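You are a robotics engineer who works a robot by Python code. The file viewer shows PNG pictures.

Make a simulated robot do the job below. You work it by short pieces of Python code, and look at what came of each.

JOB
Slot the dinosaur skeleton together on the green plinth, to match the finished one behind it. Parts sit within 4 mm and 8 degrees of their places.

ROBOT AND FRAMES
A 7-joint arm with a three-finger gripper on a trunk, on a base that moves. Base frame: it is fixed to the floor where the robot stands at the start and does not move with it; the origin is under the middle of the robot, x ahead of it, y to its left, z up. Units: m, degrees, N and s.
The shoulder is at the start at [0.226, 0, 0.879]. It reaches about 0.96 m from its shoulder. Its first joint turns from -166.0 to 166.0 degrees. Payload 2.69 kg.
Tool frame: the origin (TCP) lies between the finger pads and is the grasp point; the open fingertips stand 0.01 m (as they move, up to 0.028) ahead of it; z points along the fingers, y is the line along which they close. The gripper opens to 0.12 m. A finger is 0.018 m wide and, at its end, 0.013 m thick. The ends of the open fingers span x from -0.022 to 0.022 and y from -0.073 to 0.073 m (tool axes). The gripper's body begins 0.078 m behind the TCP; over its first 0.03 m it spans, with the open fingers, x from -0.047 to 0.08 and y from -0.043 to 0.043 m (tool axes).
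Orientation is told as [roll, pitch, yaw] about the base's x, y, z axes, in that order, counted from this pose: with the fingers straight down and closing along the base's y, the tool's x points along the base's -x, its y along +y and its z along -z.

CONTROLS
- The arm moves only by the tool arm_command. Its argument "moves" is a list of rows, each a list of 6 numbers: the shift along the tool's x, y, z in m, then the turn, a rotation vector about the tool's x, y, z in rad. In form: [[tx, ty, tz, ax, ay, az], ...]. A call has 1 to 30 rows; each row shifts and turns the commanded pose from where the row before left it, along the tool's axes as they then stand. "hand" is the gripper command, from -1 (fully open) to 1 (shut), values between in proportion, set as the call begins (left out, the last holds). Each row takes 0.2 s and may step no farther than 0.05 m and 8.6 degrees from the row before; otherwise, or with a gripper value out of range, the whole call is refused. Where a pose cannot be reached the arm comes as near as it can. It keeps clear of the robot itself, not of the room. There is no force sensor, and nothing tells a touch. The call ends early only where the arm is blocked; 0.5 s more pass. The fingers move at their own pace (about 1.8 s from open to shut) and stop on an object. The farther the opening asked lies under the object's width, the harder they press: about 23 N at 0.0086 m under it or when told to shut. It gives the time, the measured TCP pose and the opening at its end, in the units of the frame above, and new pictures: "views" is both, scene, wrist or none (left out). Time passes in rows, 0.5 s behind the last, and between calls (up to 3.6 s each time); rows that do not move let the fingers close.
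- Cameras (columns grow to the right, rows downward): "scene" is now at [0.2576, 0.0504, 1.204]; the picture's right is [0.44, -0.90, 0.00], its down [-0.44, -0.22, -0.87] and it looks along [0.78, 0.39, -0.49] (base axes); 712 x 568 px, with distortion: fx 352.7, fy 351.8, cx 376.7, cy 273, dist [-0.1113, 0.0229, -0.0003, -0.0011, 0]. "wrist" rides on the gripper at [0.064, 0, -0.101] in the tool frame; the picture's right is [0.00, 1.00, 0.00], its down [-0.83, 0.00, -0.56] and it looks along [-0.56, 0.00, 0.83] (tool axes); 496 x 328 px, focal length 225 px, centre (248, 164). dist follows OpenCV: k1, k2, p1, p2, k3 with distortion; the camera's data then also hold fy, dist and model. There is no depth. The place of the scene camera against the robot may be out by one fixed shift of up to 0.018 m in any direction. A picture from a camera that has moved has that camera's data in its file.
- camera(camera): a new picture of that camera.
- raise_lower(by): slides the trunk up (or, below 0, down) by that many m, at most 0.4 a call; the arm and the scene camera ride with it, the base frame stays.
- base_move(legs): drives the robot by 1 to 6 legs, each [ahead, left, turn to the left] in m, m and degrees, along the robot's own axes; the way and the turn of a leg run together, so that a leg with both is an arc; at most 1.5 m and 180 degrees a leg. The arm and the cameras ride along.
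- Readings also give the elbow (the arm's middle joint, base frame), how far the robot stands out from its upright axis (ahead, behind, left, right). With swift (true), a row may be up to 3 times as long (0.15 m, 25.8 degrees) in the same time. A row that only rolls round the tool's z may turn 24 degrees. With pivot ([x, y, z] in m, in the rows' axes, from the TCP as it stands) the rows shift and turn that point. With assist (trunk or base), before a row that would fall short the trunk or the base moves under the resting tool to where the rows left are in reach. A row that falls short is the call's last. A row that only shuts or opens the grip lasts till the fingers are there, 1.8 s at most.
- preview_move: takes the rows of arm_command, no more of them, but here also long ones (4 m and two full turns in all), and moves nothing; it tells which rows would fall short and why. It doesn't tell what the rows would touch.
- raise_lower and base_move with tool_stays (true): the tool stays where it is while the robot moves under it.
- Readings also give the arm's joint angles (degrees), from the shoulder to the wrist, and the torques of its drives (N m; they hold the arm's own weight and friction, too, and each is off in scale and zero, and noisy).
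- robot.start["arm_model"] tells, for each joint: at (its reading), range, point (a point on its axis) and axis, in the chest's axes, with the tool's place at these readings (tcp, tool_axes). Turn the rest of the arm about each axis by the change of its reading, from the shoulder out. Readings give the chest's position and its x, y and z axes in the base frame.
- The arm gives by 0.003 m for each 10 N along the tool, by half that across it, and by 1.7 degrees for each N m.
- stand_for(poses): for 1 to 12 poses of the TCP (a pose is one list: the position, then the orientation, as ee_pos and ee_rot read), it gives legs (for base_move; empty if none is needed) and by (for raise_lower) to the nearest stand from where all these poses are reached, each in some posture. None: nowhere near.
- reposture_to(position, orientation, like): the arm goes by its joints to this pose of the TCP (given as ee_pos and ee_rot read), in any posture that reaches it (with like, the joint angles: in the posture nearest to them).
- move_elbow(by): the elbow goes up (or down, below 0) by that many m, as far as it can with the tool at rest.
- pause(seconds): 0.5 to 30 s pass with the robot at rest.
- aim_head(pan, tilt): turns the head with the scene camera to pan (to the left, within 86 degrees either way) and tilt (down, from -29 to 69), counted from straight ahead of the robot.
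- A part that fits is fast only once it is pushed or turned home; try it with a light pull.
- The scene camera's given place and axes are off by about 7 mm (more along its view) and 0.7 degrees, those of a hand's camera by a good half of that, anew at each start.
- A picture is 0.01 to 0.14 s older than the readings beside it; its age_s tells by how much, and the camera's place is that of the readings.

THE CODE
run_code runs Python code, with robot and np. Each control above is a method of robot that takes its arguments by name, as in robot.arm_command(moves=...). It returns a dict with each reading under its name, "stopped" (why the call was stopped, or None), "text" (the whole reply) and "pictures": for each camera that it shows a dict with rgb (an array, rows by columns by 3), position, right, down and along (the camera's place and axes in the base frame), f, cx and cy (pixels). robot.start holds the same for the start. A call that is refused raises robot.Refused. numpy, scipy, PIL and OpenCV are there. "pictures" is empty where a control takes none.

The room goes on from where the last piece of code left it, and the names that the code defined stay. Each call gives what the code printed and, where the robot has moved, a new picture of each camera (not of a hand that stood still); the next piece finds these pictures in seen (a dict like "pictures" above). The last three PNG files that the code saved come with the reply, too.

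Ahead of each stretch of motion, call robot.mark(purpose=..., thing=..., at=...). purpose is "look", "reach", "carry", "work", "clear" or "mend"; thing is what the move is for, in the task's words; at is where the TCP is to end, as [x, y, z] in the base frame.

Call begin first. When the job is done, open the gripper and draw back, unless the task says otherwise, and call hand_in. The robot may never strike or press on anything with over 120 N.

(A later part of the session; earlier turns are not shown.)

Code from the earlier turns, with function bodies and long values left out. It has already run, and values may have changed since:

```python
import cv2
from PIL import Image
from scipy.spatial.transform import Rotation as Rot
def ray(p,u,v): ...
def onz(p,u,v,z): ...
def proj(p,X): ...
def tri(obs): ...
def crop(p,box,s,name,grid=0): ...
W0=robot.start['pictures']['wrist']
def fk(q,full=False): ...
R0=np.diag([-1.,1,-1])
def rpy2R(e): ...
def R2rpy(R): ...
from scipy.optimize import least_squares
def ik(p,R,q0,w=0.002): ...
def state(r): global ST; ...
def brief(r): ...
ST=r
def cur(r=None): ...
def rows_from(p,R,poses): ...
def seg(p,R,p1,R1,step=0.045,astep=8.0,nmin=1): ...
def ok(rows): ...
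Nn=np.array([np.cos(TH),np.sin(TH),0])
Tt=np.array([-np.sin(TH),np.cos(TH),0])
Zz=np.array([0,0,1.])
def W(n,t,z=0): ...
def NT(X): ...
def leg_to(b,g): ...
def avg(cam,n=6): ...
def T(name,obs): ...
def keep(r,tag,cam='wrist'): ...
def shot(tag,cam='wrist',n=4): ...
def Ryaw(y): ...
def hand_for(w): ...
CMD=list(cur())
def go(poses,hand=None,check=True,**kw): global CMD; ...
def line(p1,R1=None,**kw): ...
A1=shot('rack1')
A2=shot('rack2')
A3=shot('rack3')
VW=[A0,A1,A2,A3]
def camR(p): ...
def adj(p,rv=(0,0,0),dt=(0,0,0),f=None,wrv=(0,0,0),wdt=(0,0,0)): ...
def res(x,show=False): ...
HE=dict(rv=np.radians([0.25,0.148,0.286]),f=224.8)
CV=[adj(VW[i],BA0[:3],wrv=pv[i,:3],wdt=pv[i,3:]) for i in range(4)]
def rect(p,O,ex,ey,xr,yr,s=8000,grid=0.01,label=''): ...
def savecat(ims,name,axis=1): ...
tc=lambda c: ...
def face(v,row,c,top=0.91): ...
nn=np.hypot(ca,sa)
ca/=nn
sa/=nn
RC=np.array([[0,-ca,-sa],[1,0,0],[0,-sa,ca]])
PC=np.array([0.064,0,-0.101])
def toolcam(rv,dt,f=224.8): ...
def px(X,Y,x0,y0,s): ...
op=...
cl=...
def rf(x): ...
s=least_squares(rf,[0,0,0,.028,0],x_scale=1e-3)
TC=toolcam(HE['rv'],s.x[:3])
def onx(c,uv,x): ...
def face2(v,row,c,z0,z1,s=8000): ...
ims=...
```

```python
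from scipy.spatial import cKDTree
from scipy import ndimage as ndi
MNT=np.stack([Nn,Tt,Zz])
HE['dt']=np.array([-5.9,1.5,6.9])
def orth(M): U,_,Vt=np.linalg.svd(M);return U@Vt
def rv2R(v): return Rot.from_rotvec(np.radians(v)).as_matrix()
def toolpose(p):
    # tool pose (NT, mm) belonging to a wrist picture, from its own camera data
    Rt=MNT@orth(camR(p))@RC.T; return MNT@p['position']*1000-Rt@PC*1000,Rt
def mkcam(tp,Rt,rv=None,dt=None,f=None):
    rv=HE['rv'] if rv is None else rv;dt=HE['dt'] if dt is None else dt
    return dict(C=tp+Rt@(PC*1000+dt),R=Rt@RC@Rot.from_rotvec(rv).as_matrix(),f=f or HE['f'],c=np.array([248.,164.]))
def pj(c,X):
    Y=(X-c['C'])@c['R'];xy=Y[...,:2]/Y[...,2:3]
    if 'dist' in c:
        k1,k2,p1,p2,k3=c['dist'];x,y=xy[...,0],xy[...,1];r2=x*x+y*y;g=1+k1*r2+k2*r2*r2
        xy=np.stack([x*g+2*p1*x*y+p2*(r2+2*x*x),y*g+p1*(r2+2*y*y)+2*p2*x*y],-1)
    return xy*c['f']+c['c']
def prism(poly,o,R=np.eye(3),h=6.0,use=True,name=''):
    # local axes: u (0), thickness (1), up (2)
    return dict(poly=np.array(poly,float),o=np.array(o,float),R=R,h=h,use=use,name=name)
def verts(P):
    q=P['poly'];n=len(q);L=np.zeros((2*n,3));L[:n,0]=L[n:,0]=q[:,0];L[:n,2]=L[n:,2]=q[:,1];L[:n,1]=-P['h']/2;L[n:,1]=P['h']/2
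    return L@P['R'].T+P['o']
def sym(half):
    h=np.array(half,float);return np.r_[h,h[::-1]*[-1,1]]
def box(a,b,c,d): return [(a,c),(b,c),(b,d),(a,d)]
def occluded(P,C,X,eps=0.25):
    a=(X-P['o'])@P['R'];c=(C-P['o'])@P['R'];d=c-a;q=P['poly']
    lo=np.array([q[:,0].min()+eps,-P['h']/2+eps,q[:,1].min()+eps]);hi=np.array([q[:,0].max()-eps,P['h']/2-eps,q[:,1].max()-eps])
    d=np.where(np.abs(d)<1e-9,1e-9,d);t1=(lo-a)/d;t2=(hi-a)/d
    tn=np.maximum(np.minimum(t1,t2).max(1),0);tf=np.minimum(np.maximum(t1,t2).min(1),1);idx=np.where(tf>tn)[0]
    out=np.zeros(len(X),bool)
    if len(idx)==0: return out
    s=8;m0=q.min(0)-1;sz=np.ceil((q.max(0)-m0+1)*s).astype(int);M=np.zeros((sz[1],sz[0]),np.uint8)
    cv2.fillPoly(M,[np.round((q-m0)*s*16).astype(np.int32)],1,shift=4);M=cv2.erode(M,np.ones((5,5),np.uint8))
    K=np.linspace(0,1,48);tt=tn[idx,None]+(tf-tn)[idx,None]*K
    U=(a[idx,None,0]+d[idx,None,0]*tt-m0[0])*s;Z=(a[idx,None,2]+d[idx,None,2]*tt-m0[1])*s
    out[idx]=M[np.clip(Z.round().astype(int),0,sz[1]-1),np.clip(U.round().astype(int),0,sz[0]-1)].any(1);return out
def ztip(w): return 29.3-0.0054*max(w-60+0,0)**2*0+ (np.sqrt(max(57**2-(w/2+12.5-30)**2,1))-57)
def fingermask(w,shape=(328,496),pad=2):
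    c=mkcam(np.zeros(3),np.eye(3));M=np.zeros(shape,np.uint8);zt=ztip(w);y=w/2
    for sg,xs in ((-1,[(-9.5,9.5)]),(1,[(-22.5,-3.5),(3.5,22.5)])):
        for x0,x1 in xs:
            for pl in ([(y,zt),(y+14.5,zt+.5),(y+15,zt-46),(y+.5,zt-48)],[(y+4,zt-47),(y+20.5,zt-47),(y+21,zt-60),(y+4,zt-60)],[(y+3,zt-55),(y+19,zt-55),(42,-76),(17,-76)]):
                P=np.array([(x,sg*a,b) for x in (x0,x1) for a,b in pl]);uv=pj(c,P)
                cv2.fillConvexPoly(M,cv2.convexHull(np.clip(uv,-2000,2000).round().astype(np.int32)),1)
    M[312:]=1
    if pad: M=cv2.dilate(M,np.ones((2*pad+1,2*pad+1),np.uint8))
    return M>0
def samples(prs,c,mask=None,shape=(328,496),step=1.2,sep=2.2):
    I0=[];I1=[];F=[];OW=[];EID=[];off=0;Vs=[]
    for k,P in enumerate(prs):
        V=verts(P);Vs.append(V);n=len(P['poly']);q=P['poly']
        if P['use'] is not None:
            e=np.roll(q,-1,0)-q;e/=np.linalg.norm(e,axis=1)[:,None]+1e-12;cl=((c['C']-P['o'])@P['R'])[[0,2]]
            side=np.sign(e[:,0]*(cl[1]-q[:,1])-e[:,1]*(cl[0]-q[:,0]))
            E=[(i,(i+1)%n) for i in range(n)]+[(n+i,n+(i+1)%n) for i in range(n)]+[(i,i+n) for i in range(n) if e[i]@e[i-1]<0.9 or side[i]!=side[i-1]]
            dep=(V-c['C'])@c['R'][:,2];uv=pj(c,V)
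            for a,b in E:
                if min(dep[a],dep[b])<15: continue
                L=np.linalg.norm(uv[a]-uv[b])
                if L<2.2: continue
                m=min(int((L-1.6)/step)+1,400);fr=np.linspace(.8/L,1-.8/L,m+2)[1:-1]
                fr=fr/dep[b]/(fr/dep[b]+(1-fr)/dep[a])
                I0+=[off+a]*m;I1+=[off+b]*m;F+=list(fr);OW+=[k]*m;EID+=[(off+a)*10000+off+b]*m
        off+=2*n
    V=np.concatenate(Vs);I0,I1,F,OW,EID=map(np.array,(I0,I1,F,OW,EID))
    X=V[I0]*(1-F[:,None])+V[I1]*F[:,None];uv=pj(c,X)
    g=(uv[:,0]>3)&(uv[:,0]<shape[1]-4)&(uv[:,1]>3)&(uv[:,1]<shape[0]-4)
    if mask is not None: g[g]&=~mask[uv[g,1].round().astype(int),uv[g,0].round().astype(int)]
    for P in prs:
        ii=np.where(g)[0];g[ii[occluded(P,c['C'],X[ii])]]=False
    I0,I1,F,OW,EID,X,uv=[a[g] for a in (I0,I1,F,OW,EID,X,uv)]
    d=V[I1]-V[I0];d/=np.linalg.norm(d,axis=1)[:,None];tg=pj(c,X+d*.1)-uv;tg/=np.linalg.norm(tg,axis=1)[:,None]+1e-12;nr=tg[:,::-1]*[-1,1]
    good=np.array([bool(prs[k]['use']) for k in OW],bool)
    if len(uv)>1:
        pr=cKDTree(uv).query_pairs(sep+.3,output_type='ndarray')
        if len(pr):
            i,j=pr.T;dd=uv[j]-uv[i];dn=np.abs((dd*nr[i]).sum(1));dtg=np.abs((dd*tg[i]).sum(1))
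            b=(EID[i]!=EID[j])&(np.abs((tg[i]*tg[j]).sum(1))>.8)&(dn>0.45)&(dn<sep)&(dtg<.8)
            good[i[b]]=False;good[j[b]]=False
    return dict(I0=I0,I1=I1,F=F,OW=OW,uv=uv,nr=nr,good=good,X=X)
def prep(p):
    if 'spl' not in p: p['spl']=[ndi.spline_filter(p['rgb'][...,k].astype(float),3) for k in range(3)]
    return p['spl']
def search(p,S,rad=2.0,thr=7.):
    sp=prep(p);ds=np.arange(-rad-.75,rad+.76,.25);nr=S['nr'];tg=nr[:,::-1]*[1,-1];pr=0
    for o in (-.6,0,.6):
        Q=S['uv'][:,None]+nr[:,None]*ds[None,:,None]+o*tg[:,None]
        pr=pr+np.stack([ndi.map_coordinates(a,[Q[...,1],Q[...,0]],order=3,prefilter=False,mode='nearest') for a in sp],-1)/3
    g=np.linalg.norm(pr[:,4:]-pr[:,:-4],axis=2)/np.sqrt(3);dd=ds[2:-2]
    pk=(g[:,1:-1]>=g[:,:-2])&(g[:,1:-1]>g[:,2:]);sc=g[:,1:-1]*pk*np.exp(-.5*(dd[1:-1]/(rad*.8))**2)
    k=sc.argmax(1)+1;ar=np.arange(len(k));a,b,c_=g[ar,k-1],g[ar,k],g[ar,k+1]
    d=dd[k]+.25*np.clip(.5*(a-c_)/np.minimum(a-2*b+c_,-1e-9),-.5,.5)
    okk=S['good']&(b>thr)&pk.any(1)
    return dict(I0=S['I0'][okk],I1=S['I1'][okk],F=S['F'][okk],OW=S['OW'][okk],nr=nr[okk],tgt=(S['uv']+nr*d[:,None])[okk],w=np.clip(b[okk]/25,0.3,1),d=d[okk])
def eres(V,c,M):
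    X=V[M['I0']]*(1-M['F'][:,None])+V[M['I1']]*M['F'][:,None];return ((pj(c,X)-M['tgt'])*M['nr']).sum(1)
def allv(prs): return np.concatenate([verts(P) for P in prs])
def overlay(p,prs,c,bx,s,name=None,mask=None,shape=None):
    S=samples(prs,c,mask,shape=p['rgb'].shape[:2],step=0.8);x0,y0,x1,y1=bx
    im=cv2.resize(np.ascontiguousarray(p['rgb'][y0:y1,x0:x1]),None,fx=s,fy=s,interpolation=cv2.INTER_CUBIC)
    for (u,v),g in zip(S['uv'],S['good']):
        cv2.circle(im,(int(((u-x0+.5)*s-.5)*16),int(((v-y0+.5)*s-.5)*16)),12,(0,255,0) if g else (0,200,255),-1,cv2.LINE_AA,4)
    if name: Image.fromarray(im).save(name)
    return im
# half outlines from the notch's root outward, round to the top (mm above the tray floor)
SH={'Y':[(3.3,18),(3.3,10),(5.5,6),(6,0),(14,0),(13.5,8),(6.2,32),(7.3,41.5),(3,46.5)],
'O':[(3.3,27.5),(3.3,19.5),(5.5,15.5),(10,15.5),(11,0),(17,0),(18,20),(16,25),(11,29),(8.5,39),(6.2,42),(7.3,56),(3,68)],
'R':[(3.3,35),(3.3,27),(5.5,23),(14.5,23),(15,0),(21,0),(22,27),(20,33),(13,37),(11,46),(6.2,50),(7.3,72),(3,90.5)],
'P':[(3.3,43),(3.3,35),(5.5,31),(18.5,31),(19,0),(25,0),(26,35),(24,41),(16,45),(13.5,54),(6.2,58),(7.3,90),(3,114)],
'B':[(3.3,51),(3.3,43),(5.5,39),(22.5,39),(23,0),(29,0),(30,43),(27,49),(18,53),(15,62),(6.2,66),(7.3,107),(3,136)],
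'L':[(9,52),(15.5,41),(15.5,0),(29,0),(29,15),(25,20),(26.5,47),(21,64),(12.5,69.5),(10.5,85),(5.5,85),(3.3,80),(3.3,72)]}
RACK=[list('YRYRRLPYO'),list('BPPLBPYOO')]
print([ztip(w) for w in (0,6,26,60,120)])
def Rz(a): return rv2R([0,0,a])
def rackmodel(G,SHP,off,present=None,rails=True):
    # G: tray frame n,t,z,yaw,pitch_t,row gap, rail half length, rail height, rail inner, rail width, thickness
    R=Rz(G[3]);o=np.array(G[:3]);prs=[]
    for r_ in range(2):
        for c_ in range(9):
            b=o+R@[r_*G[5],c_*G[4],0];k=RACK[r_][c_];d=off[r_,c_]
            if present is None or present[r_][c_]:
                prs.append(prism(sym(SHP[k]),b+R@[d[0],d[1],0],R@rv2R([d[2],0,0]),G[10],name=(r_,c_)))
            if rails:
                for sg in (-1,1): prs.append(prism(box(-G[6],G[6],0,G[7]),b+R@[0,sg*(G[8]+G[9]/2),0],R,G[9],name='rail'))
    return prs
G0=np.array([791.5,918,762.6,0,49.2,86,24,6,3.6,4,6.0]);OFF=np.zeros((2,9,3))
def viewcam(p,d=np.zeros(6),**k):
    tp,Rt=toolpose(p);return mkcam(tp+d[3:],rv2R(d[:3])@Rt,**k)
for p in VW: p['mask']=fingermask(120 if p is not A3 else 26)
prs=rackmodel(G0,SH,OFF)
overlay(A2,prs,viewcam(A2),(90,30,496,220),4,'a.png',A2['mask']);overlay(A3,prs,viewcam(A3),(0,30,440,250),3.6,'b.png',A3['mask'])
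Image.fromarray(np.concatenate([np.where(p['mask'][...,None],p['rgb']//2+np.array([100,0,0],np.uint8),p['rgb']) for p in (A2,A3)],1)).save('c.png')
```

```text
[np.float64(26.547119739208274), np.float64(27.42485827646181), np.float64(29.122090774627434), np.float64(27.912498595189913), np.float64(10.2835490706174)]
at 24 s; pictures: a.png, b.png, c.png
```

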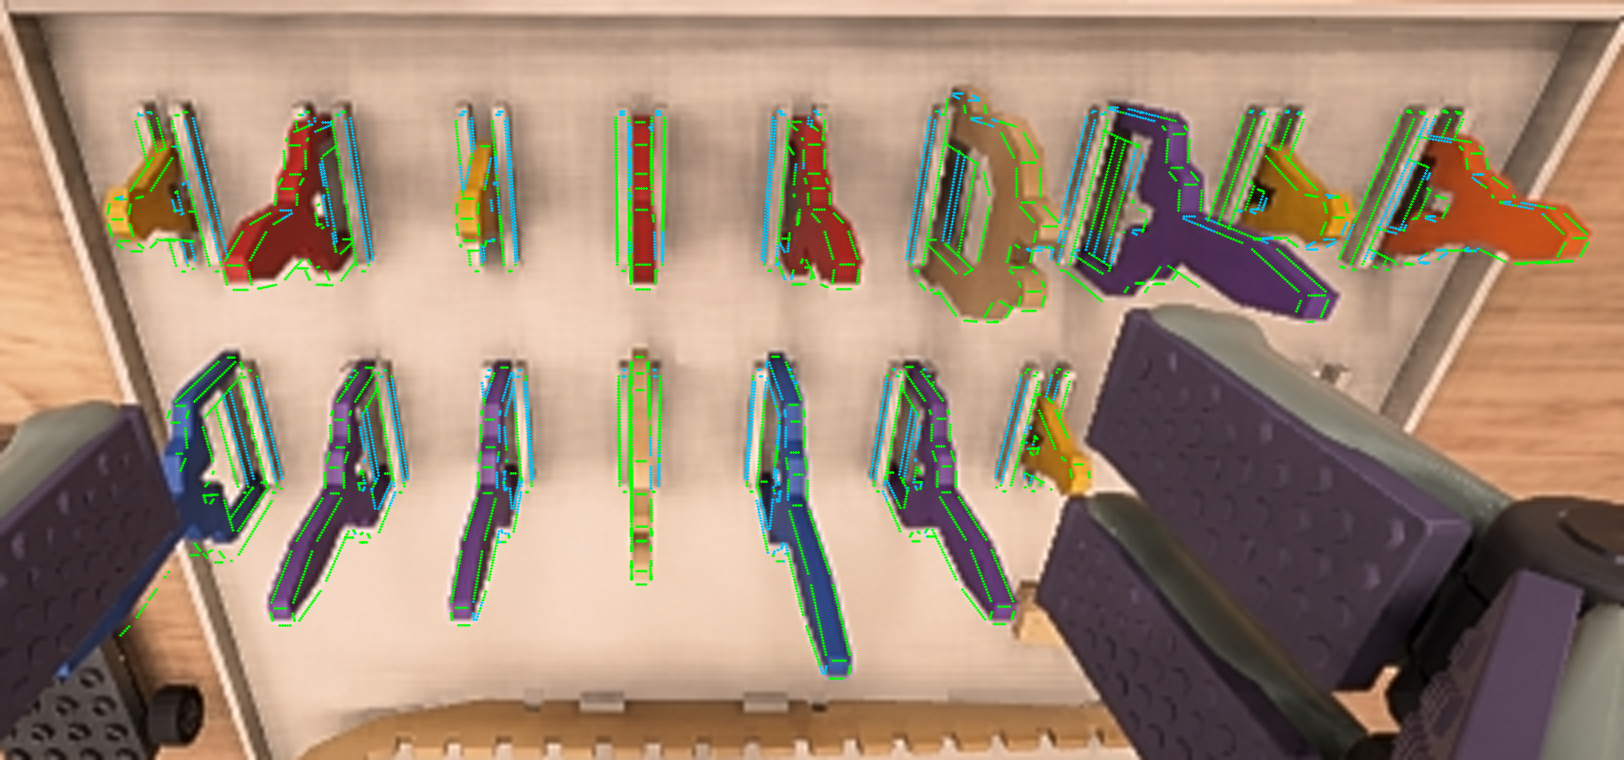

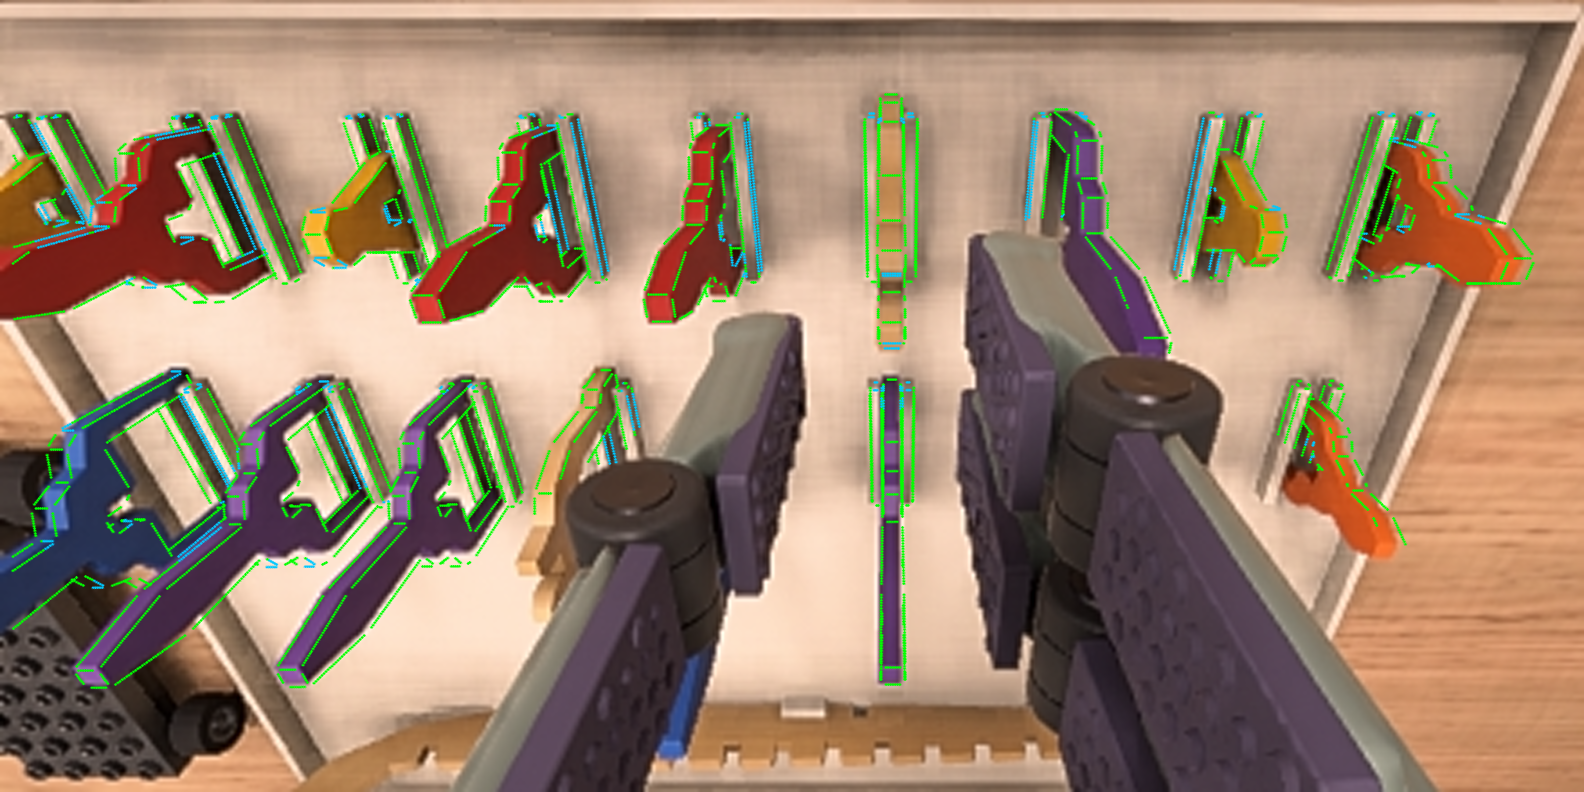

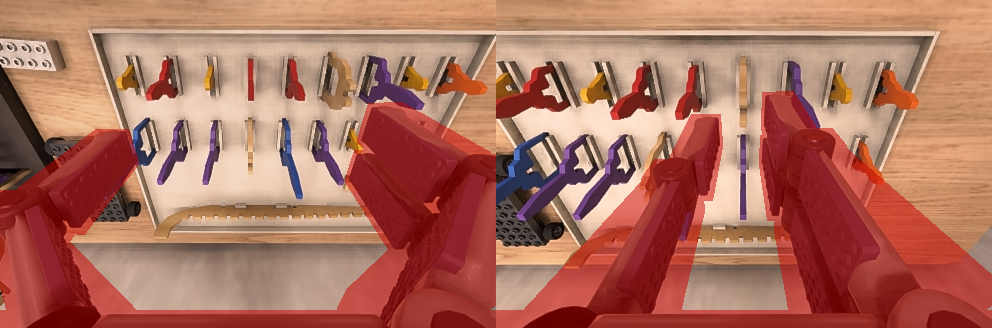

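```python
def fingermask(w,shape=(328,496),pad=2):
    c=mkcam(np.zeros(3),np.eye(3));M=np.zeros(shape,np.uint8);zt=ztip(w);y=w/2
    for sg,xs in ((-1,[(-9.5,9.5)]),(1,[(-22.5,-3.5),(3.5,22.5)])):
        for x0,x1 in xs:
            for pl in ([(y,zt),(y+14.5,zt+.5),(y+15,zt-46),(y+.5,zt-48)],[(y+4,zt-47),(y+20.5,zt-47),(y+21,zt-60),(y+4,zt-60)],[(y+3,zt-55),(y+19,zt-55),(33,-72),(18,-72)]):
                P=np.array([(x,sg*a,b) for x in (x0,x1) for a,b in pl]);uv=pj(c,P)
                cv2.fillConvexPoly(M,cv2.convexHull(np.clip(uv,-2000,2000).round().astype(np.int32)),1)
    M[312:]=1;M[288:,385:]=1;M[303:,:100]=1
    if pad: M=cv2.dilate(M,np.ones((2*pad+1,2*pad+1),np.uint8))
    return M>0
def prep(p):
    if 'spl' not in p:
        y=cv2.cvtColor(p['rgb'].astype(np.float32),cv2.COLOR_RGB2YCrCb)*np.array([1.73,.8,.8])
        p['spl']=[ndi.spline_filter(y[...,k].astype(float),3) for k in range(3)]
    return p['spl']
for p in VW: p['mask']=fingermask(120 if p is not A3 else 26);p.pop('spl',None)
def gfit(build,x0,sig,pics,rads=(3,2.5,2,1.5,1.2,1.2),mu=None,sp=0.5,verbose=True,inner=2):
    # build(x) -> list of (prisms, camera), one per picture
    x=np.array(x0,float);mu=x.copy() if mu is None else np.array(mu,float);sig=np.array(sig,float);free=np.where(sig>0)[0]
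    def ev(x,Ms):
        B=build(x);cache={};o=[]
        for (prs,c),M in zip(B,Ms):
            if id(prs) not in cache: cache[id(prs)]=allv(prs)
            o.append(eres(cache[id(prs)],c,M))
        return np.concatenate(o)
    for rad in rads:
        B=build(x);Ms=[search(p,samples(prs,c,p.get('mask'),shape=p['rgb'].shape[:2]),rad) for (prs,c),p in zip(B,pics)]
        w0=np.concatenate([M['w'] for M in Ms]);r=ev(x,Ms);J=np.zeros((len(r),len(free)))
        for j,k in enumerate(free):
            y=x.copy();h=min(sig[k],1)*1e-2;y[k]+=h;J[:,j]=(ev(y,Ms)-r)/h
        dx=np.zeros(len(free))
        for it in range(6):
            rr=r+J@dx;w=w0/(1+(rr/(0.35*rad))**2)/sp**2/3
            H=J.T@(J*w[:,None])+np.diag(1/sig[free]**2);dx=-np.linalg.solve(H,J.T@(w*r)+(x-mu)[free]/sig[free]**2)
        x[free]+=dx;rr=r+J@dx
        if verbose: print(rad,len(r),'med',np.median(np.abs(rr)).round(3),end=' | ')
    sd=np.zeros(len(x));sd[free]=np.sqrt(np.diag(np.linalg.inv(H)))
    if verbose: print()
    gfit.last=dict(Ms=Ms,rr=rr)
    return x,sd
class Par:
    def __init__(s): s.x=[];s.sig=[];s.ix={}
    def add(s,n,v,sg):
        v=np.array(v,float);s.ix[n]=(len(s.x),v.shape);s.x+=list(v.ravel());s.sig+=list(np.broadcast_to(sg,v.shape).ravel())
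    def get(s,x,n): i,sh=s.ix[n];return np.array(x[i:i+int(np.prod(sh))]).reshape(sh)
PR=Par();PR.add('G',G0,[5,5,5,1,.5,2,2,2,1,1,.5])
for k in SH:
    a=np.array(SH[k],float);sg=np.full(a.shape,1.5);sg[a[:,1]==0,1]=0;PR.add(k,a,sg)
PR.add('off',OFF,[1.0,.4,.5]);PR.add('v',np.zeros((4,6)),[.12,.12,.12,1,1,1]);PR.add('rv',np.degrees(HE['rv']),.5);PR.add('f',[224.8],1.5)
def build(x):
    g=lambda n:PR.get(x,n);prs=rackmodel(g('G'),{k:g(k) for k in SH},g('off'))
    return [(prs,viewcam(p,g('v')[i],rv=np.radians(g('rv')),f=g('f')[0])) for i,p in enumerate(VW)]
import time;t0=time.time()
xR,sdR=gfit(build,PR.x,PR.sig,VW,rads=(3,2.5,2,1.5,1.2,1.2));print(time.time()-t0)
for n in ('G','rv','f','v'): print(n,PR.get(xR,n).round(2),PR.get(sdR,n).round(2))
for k in SH: print(k,PR.get(xR,k).round(1).tolist())
print(PR.get(xR,'off').round(1).transpose(2,0,1))
B=build(xR)
overlay(A2,*B[2],(90,30,496,220),4,'a.png',A2['mask']);overlay(A3,*B[3],(0,30,440,250),3.6,'b.png',A3['mask']);overlay(A1,*B[1],(220,30,496,170),5.5,'c.png',A1['mask'])
```

```text
3 10851 med 0.267 | 2.5 11090 med 0.176 | 2 11346 med 0.15 | 1.5 11289 med 0.142 | 1.2 11148 med 0.136 | 1.2 11190 med 0.136 | 
42.035643100738525
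G [793.45 917.62 761.63   0.03  49.2   85.25  23.87   8.26   3.59   4.33   5.8 ] [0.68 0.59 0.96 0.18 0.11 0.23 0.09 0.09 0.03 0.05 0.04]
rv [-0.28  0.15  0.03] [0.07 0.12 0.16]
f [225.26] [0.34]
v [[ 0.01  0.02 -0.   -0.36  0.69 -0.03]
 [ 0.02 -0.02 -0.05 -0.28 -1.11  0.32]
 [-0.06 -0.02  0.04  1.33  0.   -0.83]
 [ 0.03 -0.01  0.03 -0.77  0.44  0.58]] [[0.08 0.08 0.07 0.85 0.74 0.72]
 [0.07 0.08 0.06 0.59 0.54 0.56]
 [0.07 0.08 0.06 0.58 0.55 0.54]
 [0.07 0.07 0.06 0.76 0.67 0.57]]
Y [[3.5, 19.1], [3.0, 9.5], [5.2, 5.8], [5.6, 0.0], [12.5, 0.0], [14.1, 7.6], [6.1, 33.2], [7.3, 42.1], [3.3, 47.6]]
O [[3.5, 27.2], [3.1, 18.9], [5.3, 14.8], [10.9, 15.0], [11.6, 0.0], [16.5, 0.0], [18.1, 18.5], [14.0, 23.4], [10.6, 27.8], [8.6, 37.9], [5.3, 41.3], [7.6, 56.2], [3.1, 67.1]]
R [[3.4, 36.2], [3.5, 27.0], [5.9, 23.4], [15.3, 23.2], [15.2, 0.0], [20.4, 0.0], [21.8, 25.5], [20.5, 29.5], [13.3, 35.6], [11.5, 45.0], [5.8, 49.5], [7.2, 74.6], [3.1, 91.7]]
P [[3.5, 44.0], [3.5, 34.8], [5.2, 32.2], [19.3, 32.2], [19.4, 0.0], [24.3, 0.0], [25.8, 33.9], [24.3, 37.8], [15.9, 43.9], [14.0, 53.0], [5.7, 57.6], [7.2, 92.1], [3.0, 116.0]]
B [[3.4, 50.2], [3.4, 42.8], [5.0, 38.3], [22.4, 38.3], [22.6, 0.0], [27.2, 0.0], [28.8, 41.7], [25.0, 45.7], [18.0, 49.8], [15.7, 59.2], [6.0, 63.9], [7.0, 107.1], [2.9, 138.1]]
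L [[9.2, 52.1], [16.4, 41.3], [15.8, 0.0], [28.6, 0.0], [29.5, 14.7], [24.8, 21.5], [27.0, 47.3], [22.1, 64.1], [12.8, 71.4], [11.2, 85.6], [6.0, 86.0], [3.2, 80.8], [3.2, 72.0]]
[[[ 0.2  0.1  0.2  0.  -0.  -0.  -0.2  0.1 -0.1]
  [ 0.   0.1  0.   0.1 -0.  -0.1  0.1 -0.2 -0.2]]

 [[ 0.   0.   0.   0.1  0.1 -0.  -0.   0.1 -0.1]
  [ 0.1  0.   0.   0.   0.  -0.3 -0.  -0.1 -0.2]]

 [[ 0.1 -0.1 -0.1 -0.1 -0.1 -0.2 -0.1 -0.1  0.1]
  [-0.2 -0.  -0.1 -0.2 -0.1 -0.3  0.   0.1  0.1]]]
at 24 s; pictures: a.png, b.png, c.png
```

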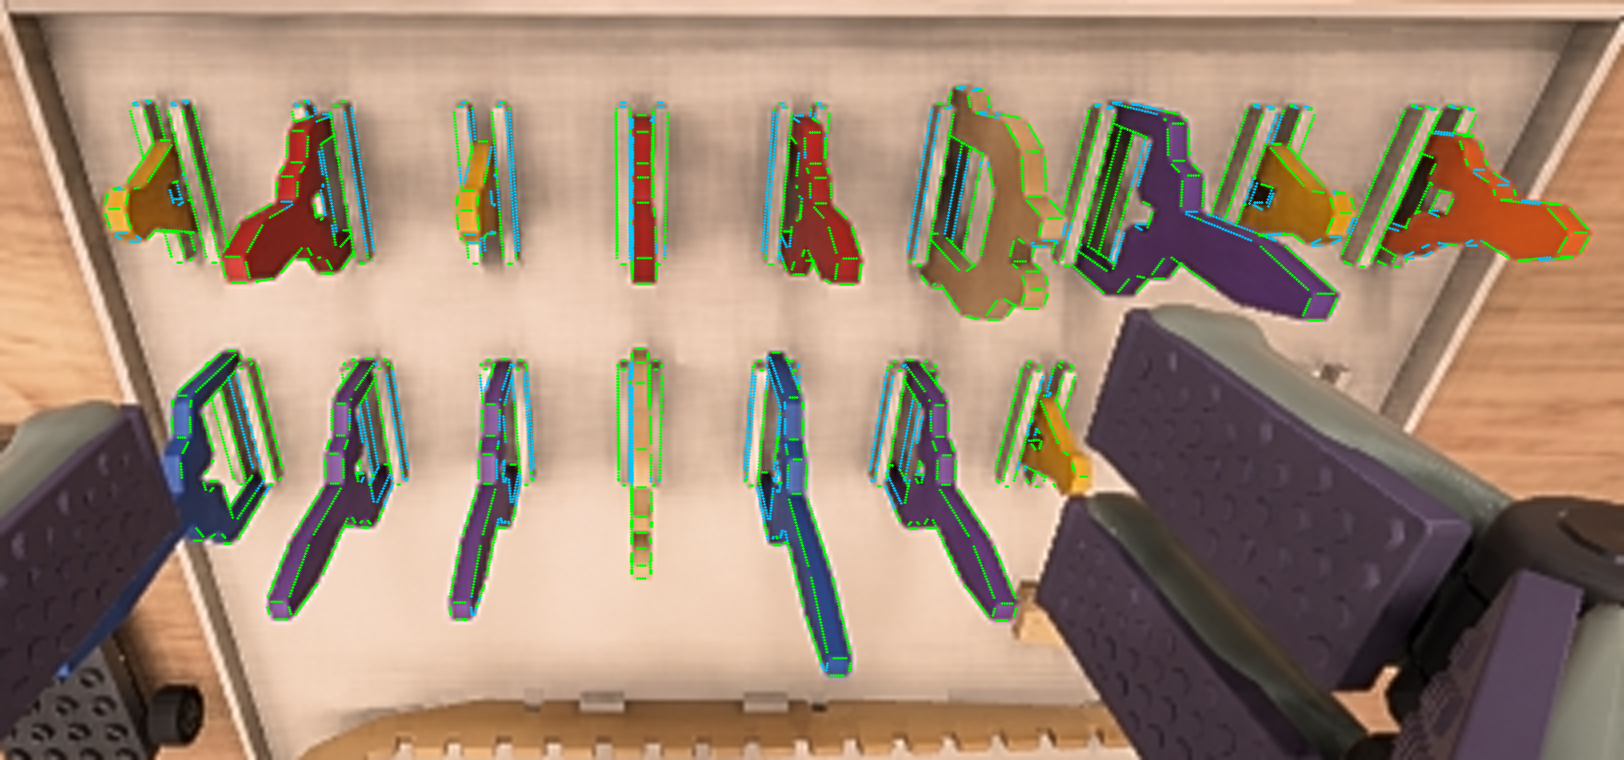

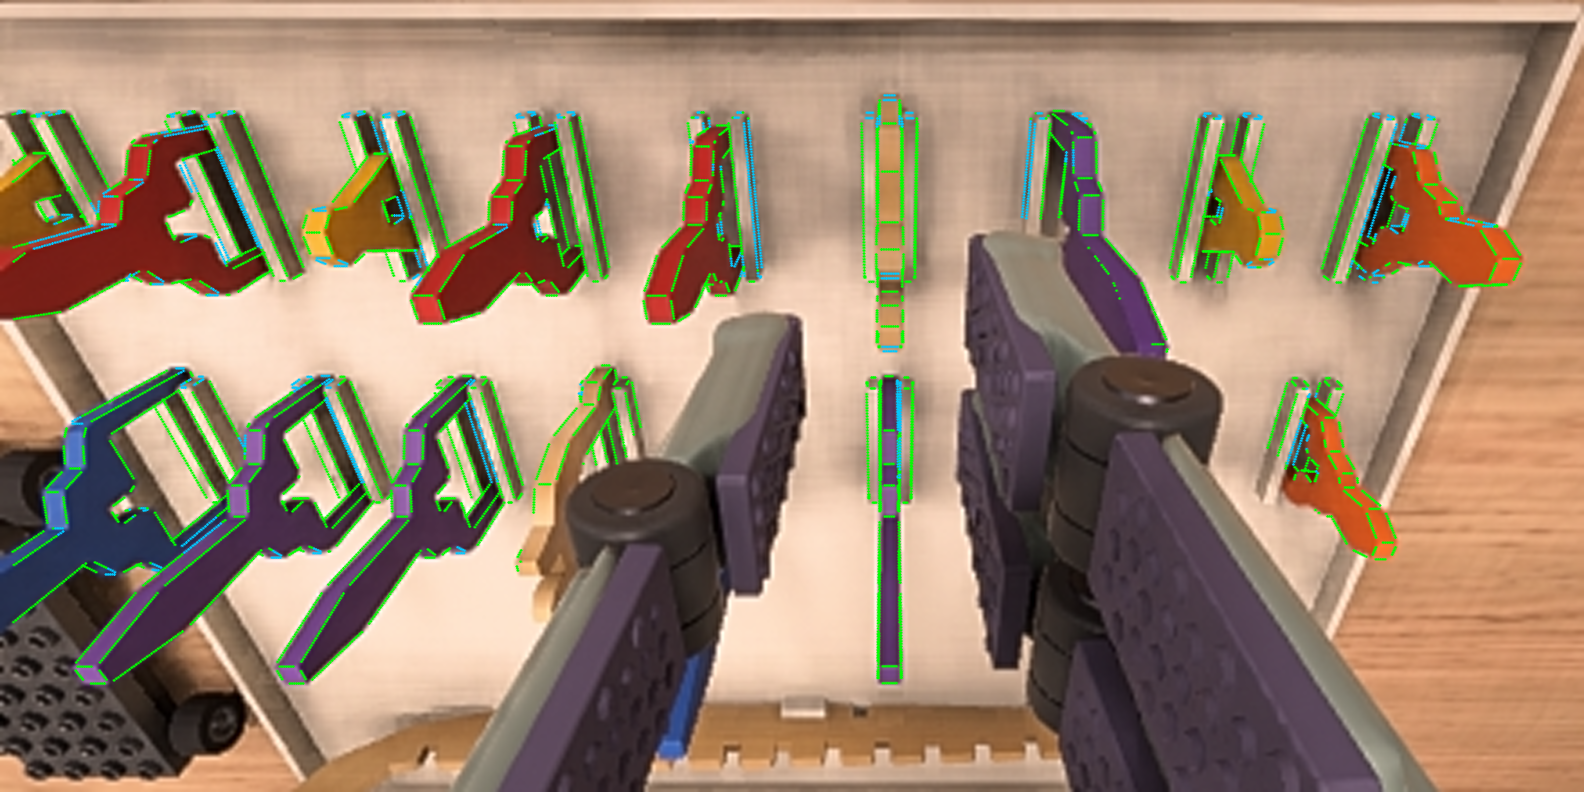

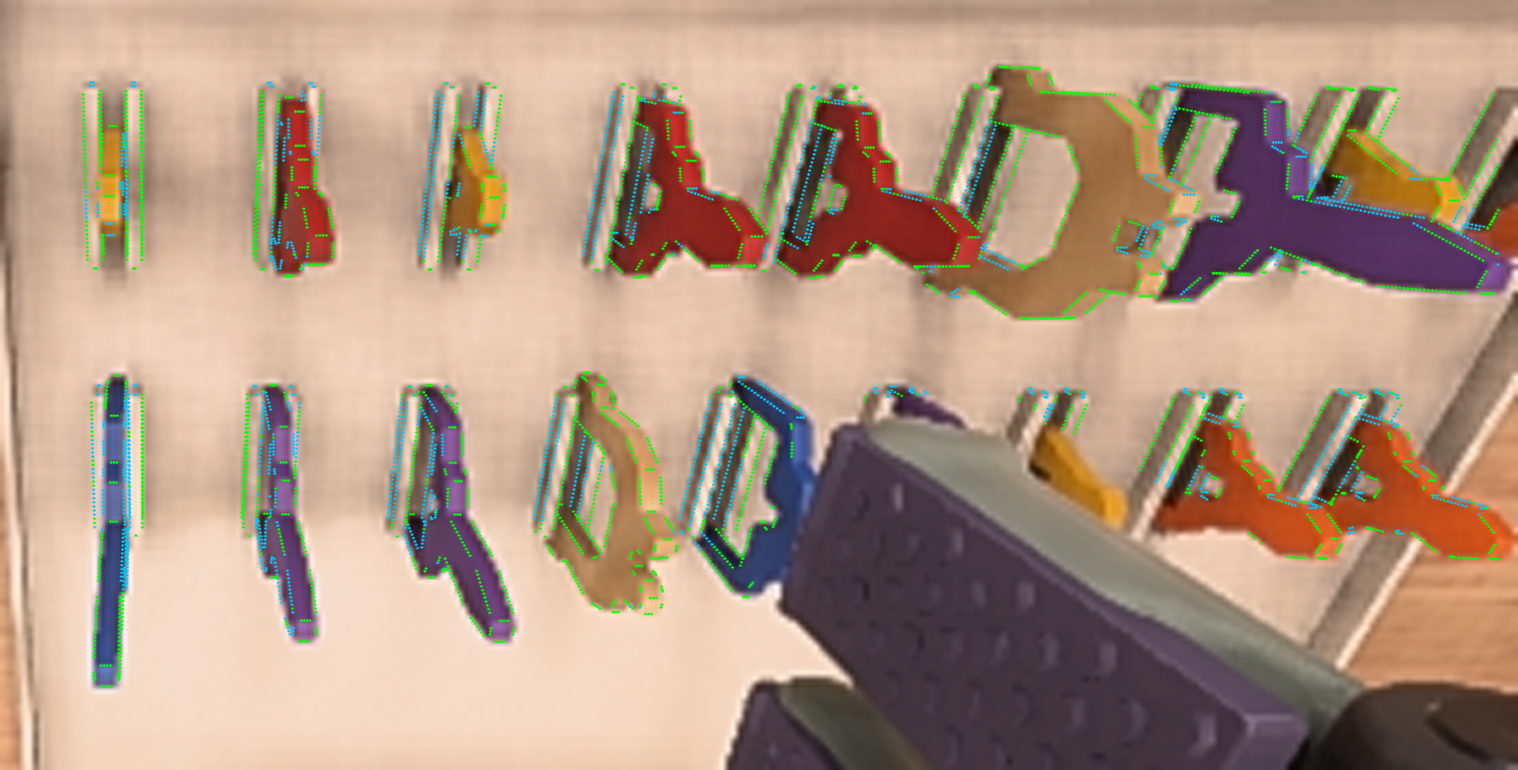

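```python
HE['rv']=np.radians(PR.get(xR,'rv'));HE['f']=225.1
def rf(x):
    c=toolcam(HE['rv'],x[:3],HE['f'])
    r=[proj(c,np.array(P)+[0,np.sign(P[1])*x[4],0])[0]-uv for P,uv in op]+[proj(c,np.array(P)+[0,np.sign(P[1])*x[4],x[3]])[0]-uv for P,uv in cl]
    return np.ravel(r)
s=least_squares(rf,[0,0,0,.028,0],x_scale=1e-3);print(s.x*1000,s.fun.round(1))
old=HE['dt'].copy();HE['dt']=s.x[:3]*1000
SHP={k:PR.get(xR,k) for k in SH};GR=PR.get(xR,'G');GR[:3]+=np.diag([-1,1,-1])@(HE['dt']-old);GR[10]=5.9;print(GR)
PRES=np.ones((2,9),bool)
def RN(yaw=0,pitch=0,roll=0): return rv2R([0,0,yaw])@rv2R([0,pitch,0])@rv2R([roll,0,0])@R0
def angs(Rt): return Rot.from_matrix(Rt@R0.T).as_euler('xyz',degrees=True)
def cmdNT(): return MNT@CMD[0]*1000,MNT@CMD[1]
def toB(p,R): return MNT.T@np.array(p,float)/1000,MNT.T@R
def loc_rack(p,w,d0=np.zeros(6),extra=None,sig=(.15,.15,.3,4,4,3),rads=(3,2,1.5,1.2)):
    p['mask']=fingermask(w);prs=rackmodel(GR,SHP,np.zeros((2,9,3)),PRES)+(extra or [])
    x,sd=gfit(lambda x:[(prs,viewcam(p,x))],d0,sig,[p],rads=rads,mu=np.zeros(6),verbose=False)
    tp,Rt=toolpose(p);print('rack fit d',x.round(2),'n',len(gfit.last['rr']),'med',np.median(np.abs(gfit.last['rr'])).round(2))
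    p['d']=x;return tp+x[3:],rv2R(x[:3])@Rt
for p,w in ((A1,120),(A2,120),(A3,26)):
    tp,Rt=loc_rack(p,w);print(tp.round(1),angs(Rt).round(2),angs(toolpose(p)[1]).round(2))
print(cmdNT()[0],angs(cmdNT()[1]))
def slotpos(r_,c_): return GR[:3]+Rz(GR[3])@[r_*GR[5],c_*GR[4],0]
print(slotpos(0,5))
```

```text
[-5.0166  1.5697  7.3924 28.4707  0.2859] [ 0.1  0.7 -0.   0.6 -0.1 -0.6  0.1  0.4  0.1 -0.7 -0.1 -0.2 -0.3 -0.1  0.2  0.2  0.1 -0.5 -0.1  1.   0.1 -0.5  0.1 -0.2]
[792.5655 917.6927 761.1396   0.0267  49.2019  85.252   23.8668   8.2616   3.5926   4.3325   5.9   ]
rack fit d [ 0.09 -0.01 -0.07 -0.16 -1.5  -0.21] n 2239 med 0.15
[ 786.5  927.3 1054.5] [ 0.   -0.01  0.16] [-0.09  0.01  0.22]
rack fit d [-0.   -0.    0.03  1.51 -0.3  -1.04] n 3446 med 0.15
[ 783.7 1060.9  975.1] [-0.13  0.15  0.15] [-0.13  0.15  0.12]
rack fit d [ 0.09 -0.02  0.03 -0.74  0.2   0.57] n 4289 med 0.14
[ 785.5 1162.7  923.5] [0.04 0.13 0.11] [-0.05  0.14  0.08]
[ 785. 1162.  925.] [-0.  0. -0.]
[ 792.4508 1163.7021  761.1396]
at 24 s; pictures: none, as the robot has not moved
```

```python
def goN(ways,hand=None,step=45,check=True,**kw):
    # ways: list of (pos mm NT, R or None, optional step mm)
    poses=[];p,R=CMD
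    for w in ways:
        p1,R1=toB(w[0],w[1] if w[1] is not None else MNT@R)
        poses+=seg(p,R,p1,R1,step=(w[2] if len(w)>2 else step)/1000);p,R=p1,R1
    return go(poses,hand,check,**kw)
def still(n=1,hand=None): return go([(CMD[0],CMD[1])]*n,hand,False)
def markN(purpose,thing,p): robot.mark(purpose=purpose,thing=thing,at=[round(float(v),4) for v in toB(p,np.eye(3))[0]])
g=np.array([792.0,1163.0,850.5])
markN("reach","leg piece in the tray's front row",g)
goN([(g+[0,0,45],RN(0),20),(g,RN(0),20)])
A4=shot('leg1 pre');tp,Rt=loc_rack(A4,26);print(tp.round(1),angs(Rt).round(2),'leg in tool',(Rt.T@(slotpos(0,5)-tp)).round(2))
overlay(A4,rackmodel(GR,SHP,np.zeros((2,9,3)),PRES),viewcam(A4,A4['d']),(60,0,440,260),4,'a.png',A4['mask'])
```

```text
t 25.2 NT [0.7905 1.1631 0.8517] err mm [-1.5  0.1  1.2] rot [0.0, 0.1, 10.4] grip 0.026 q [20.5, 102.7, -92.8, 97.6, -77.6, 85.6, -102.6] elbow [0.68 0.82 1.11] 
rack fit d [ 0.16  0.06  0.01  0.76 -0.16 -2.06] n 5361 med 0.16
[ 790.5 1162.9  850.3] [0.13 0.05 0.1 ] leg in tool [-2.03  0.56 89.11]
at 25 s; pictures: scene, wrist, a.png
```

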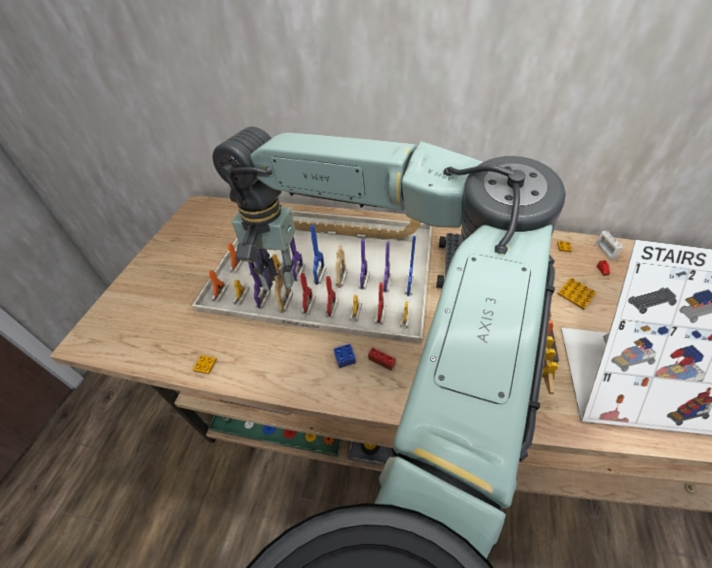

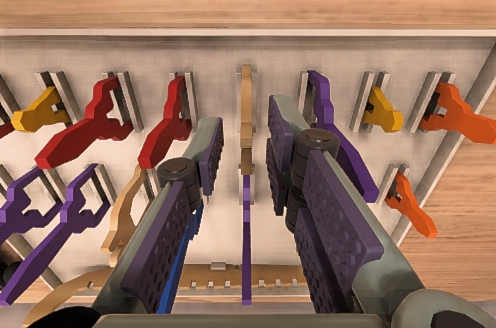

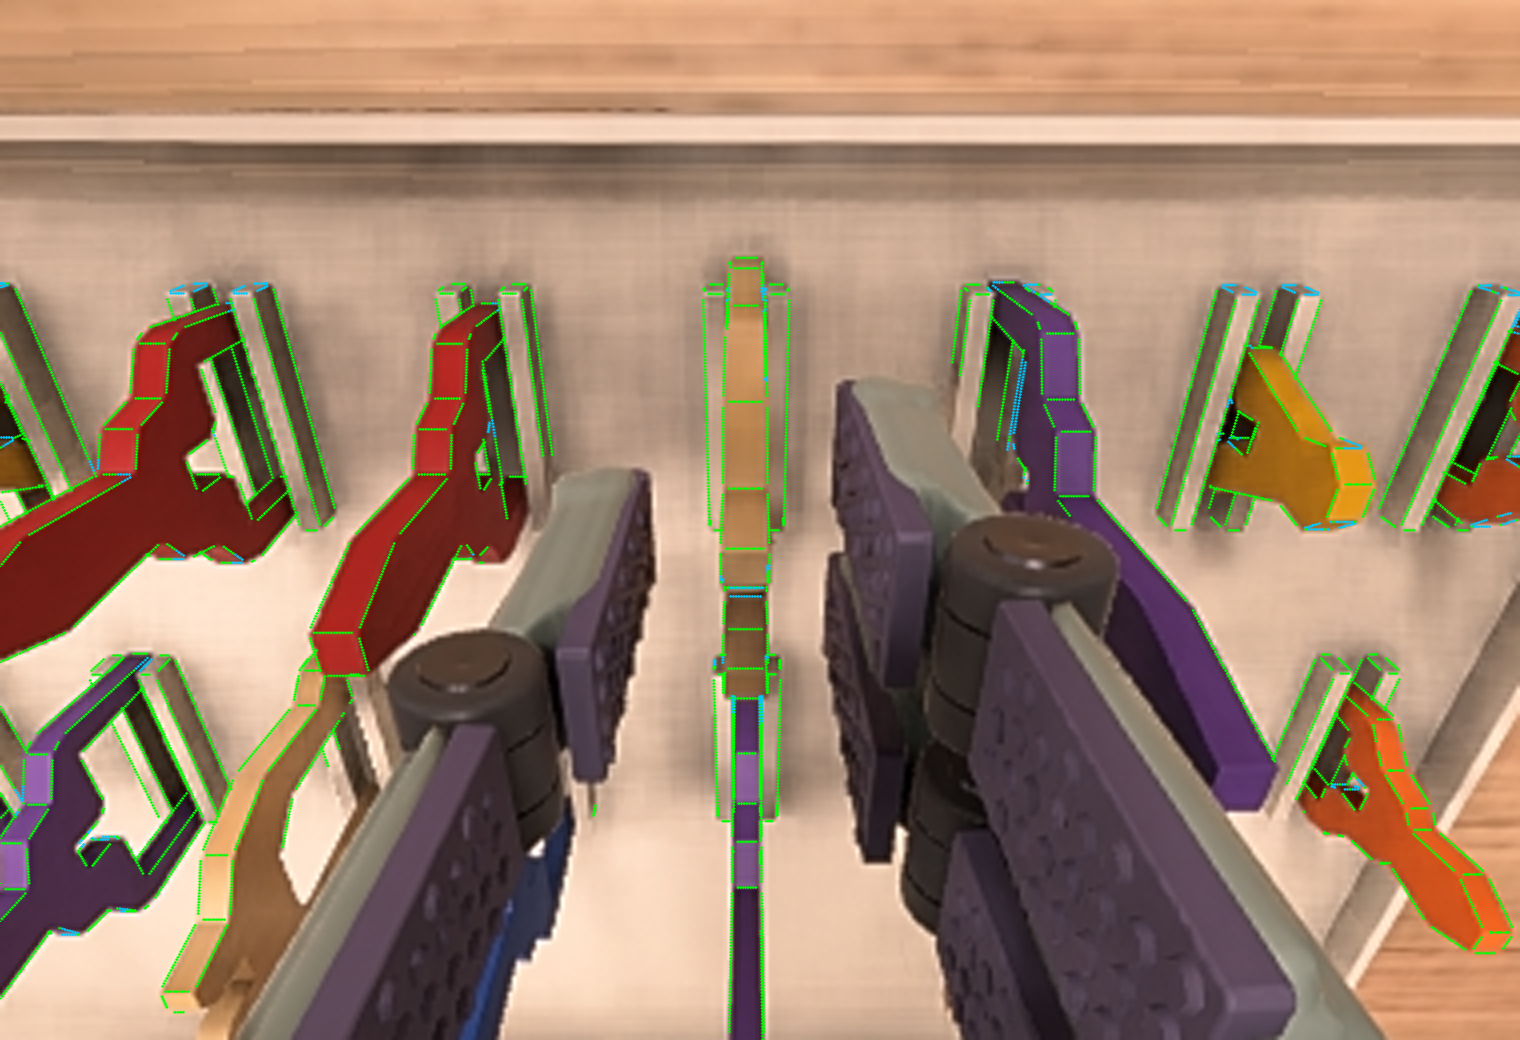

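```python
g2=g+[2,.5,0]
go([toB(g2,RN(0))]*2,hand=1.0)
A5=shot('leg1 held');tp,Rt=loc_rack(A5,5);print(tp.round(1),angs(Rt).round(2),'leg in tool',(Rt.T@(slotpos(0,5)-tp)).round(2))
print(ST['joint torques'])
crop(A5,(170,40,330,240),6,'a.png',10)
```

```text
t 25.7 NT [0.7943 1.1651 0.8509] err mm [0.3 1.6 0.4] rot [0.0, 0.1, 10.4] grip 0.0061 q [20.2, 102.7, -92.8, 96.9, -77.7, 85.7, -102.9] elbow [0.68 0.82 1.11] 
rack fit d [ 0.04 -0.02 -0.12  0.43 -1.3  -1.69] n 5261 med 0.16
[ 792.9 1164.5  850.1] [0.14 0.07 0.11] leg in tool [ 0.31 -1.03 88.97]
[1.15, 19.38, 9.3, -1.87, -0.09, 0.1, -0.05]
at 26 s; pictures: scene, wrist, a.png
```

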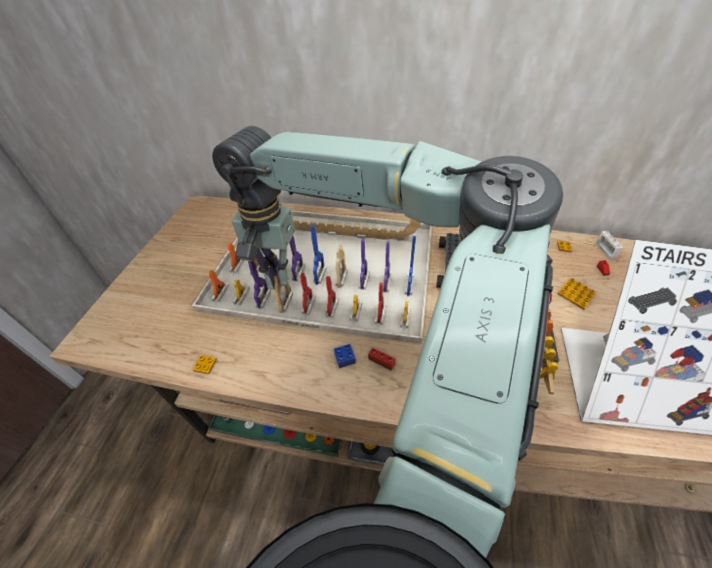

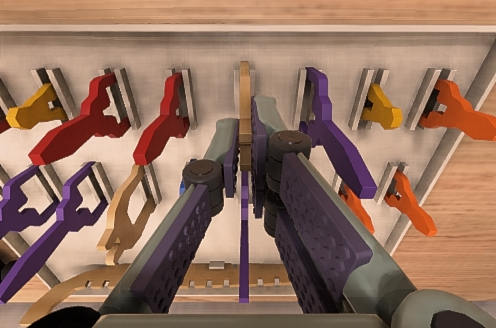

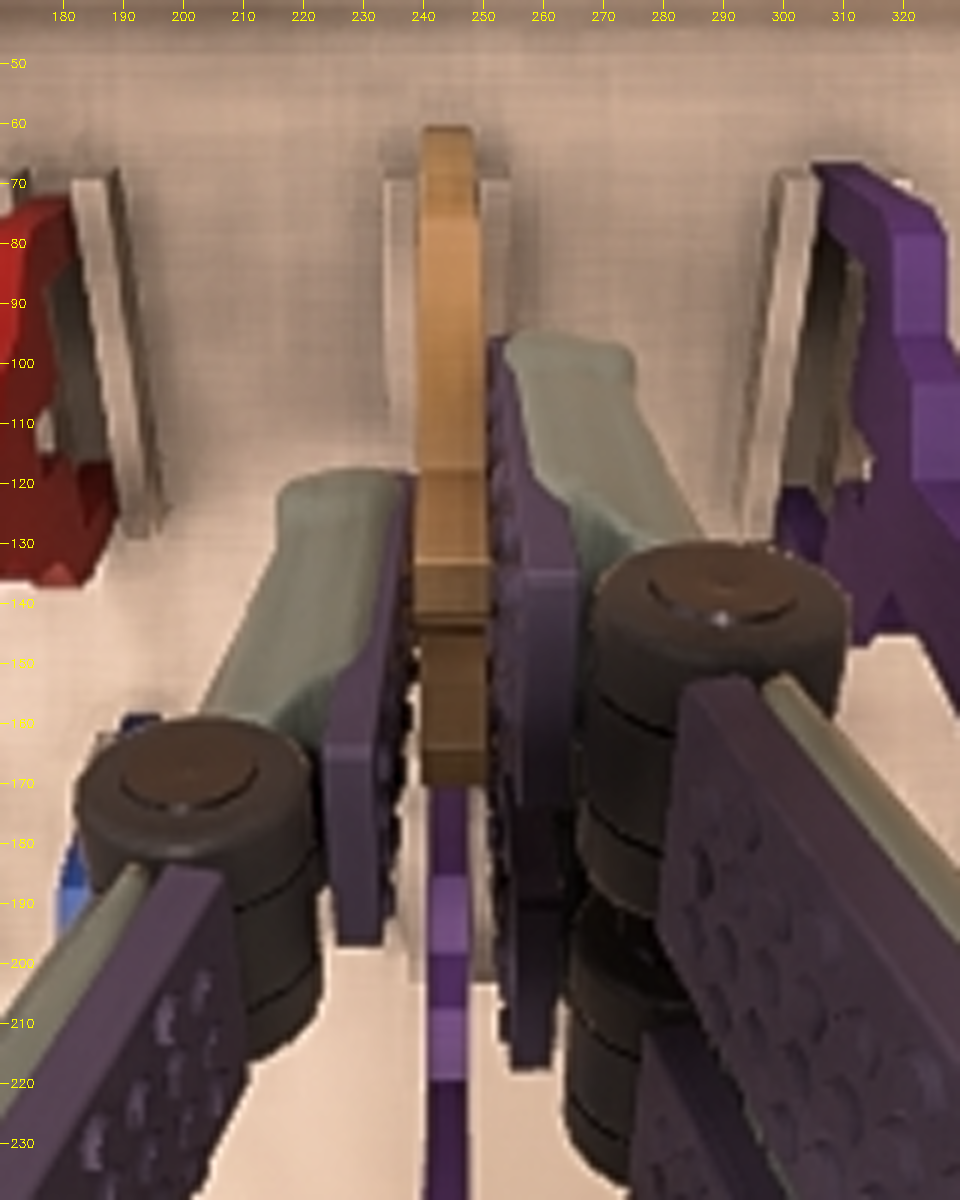

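```python
from scipy.spatial.transform import Slerp
def curve(pts,R1=None,step=42,first=None,last=None,blend=60,rspan=(0,1)):
    # rounded polyline from the commanded pose through pts (NT mm); eased steps; turn spread over rspan of the way
    p0,Ra=cmdNT();P=[p0]+[np.array(q,float) for q in pts];D=[P[0]]
    for i in range(1,len(P)-1):
        a,b,c=P[i-1],P[i],P[i+1];la,lc=np.linalg.norm(b-a),np.linalg.norm(c-b)
        ra=min(blend,la*(.5 if i>1 else .7));rc=min(blend,lc*(.5 if i<len(P)-2 else .7))
        A_=b+(a-b)*ra/la;C_=b+(c-b)*rc/lc
        D+=[(1-s)**2*A_+2*s*(1-s)*b+s*s*C_ for s in np.linspace(0,1,12)]
    D=np.array(D+[P[-1]]);L=np.r_[0,np.cumsum(np.linalg.norm(np.diff(D,axis=0),axis=1))];T_=L[-1]
    Rb=Ra if R1 is None else R1;rv=Rot.from_matrix(Ra.T@Rb).as_rotvec();an=np.degrees(np.linalg.norm(rv))
    roll_only=an>0 and abs(rv[2])/np.linalg.norm(rv)>.99
    if an>0.5: step=min(step,T_*(rspan[1]-rspan[0])*7.8/an)
    first=min(first or step*.6,step);last=min(last or step*.5,step)
    ss=np.linspace(0,T_,400);v=np.minimum(step,np.minimum(np.sqrt(first**2+2*14*ss),np.sqrt(last**2+2*12*(T_-ss))))
    tt=np.r_[0,np.cumsum(np.diff(ss)/(.5*(v[1:]+v[:-1])))];n=max(1,int(np.ceil(tt[-1]-.05)));sk=np.interp(np.arange(1,n+1)/n*tt[-1],tt,ss)
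    out=[]
    for s_ in sk:
        f=np.clip((s_/T_-rspan[0])/(rspan[1]-rspan[0]),0,1)
        out.append(toB([np.interp(s_,L,D[:,k]) for k in range(3)],Ra@Rot.from_rotvec(rv*f).as_matrix()))
    return out
def baseNT(r=None):
    b=(r or ST)['robot x, y, heading'];q=NT([b[0],b[1],0])*1000;return np.array([q[0],q[1],b[2]-10.6])
def drive(n,t,h=0.):
    global CMD
    b0=ST['robot x, y, heading'];g=W(n/1000,t/1000);ch0=np.array(ST['chest position']);A0_=orth(np.array(ST['chest axes']).T)
    r=state(robot.base_move(legs=[leg_to(b0,[g[0],g[1],10.6+h])]))
    ch1=np.array(r['chest position']);A1_=orth(np.array(r['chest axes']).T);a=np.arctan2((A1_@A0_.T)[1,0],(A1_@A0_.T)[0,0]);Rr=Rz(np.degrees(a))
    pc=ch1+Rr@(CMD[0]-ch0);pc[2]=CMD[0][2];pm,Rm=cur()
    CMD=[(pc+pm)/2,Rr@CMD[1]]
    print('t',r['time'],'base',baseNT().round(1),'tool',(NT(pm)*1000).round(1),'vs',(NT(pc)*1000).round(1),'ang',angs(MNT@Rm).round(2),angs(MNT@CMD[1]).round(2),'grip',r['grip_width'],r['stopped'] or '')
    return r
PRES[0,5]=False
markN("carry","leg piece to the green plinth",[1000,200,860])
go(curve([g2+[0,0,170],[860,950,1100]],first=12,blend=90))
A6=shot('leg1 up')
r=drive(165,400);A7=shot('leg1 mid');SA7=shot('mid','scene')
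crop(A7,(0,0,496,328),3,'a.png',20)
```

```text
t 28.4 NT [0.8582 0.949  1.1006] err mm [-1.8 -1.   0.6] rot [0.1, 0.1, 10.4] grip 0.0061 q [39.8, 116.4, -73.4, 76.4, -66.5, 110.7, -133.9] elbow [0.6  0.73 1.2 ] 
t 32.8 base [162.8 396.8   0.1] tool [ 912.5  434.9 1100.9] vs [ 913.8  435.2 1100. ] ang [-0.1  0.  -1.2] [ 0.    0.   -0.94] grip 0.0061
at 33 s; pictures: scene, wrist, a.png
```

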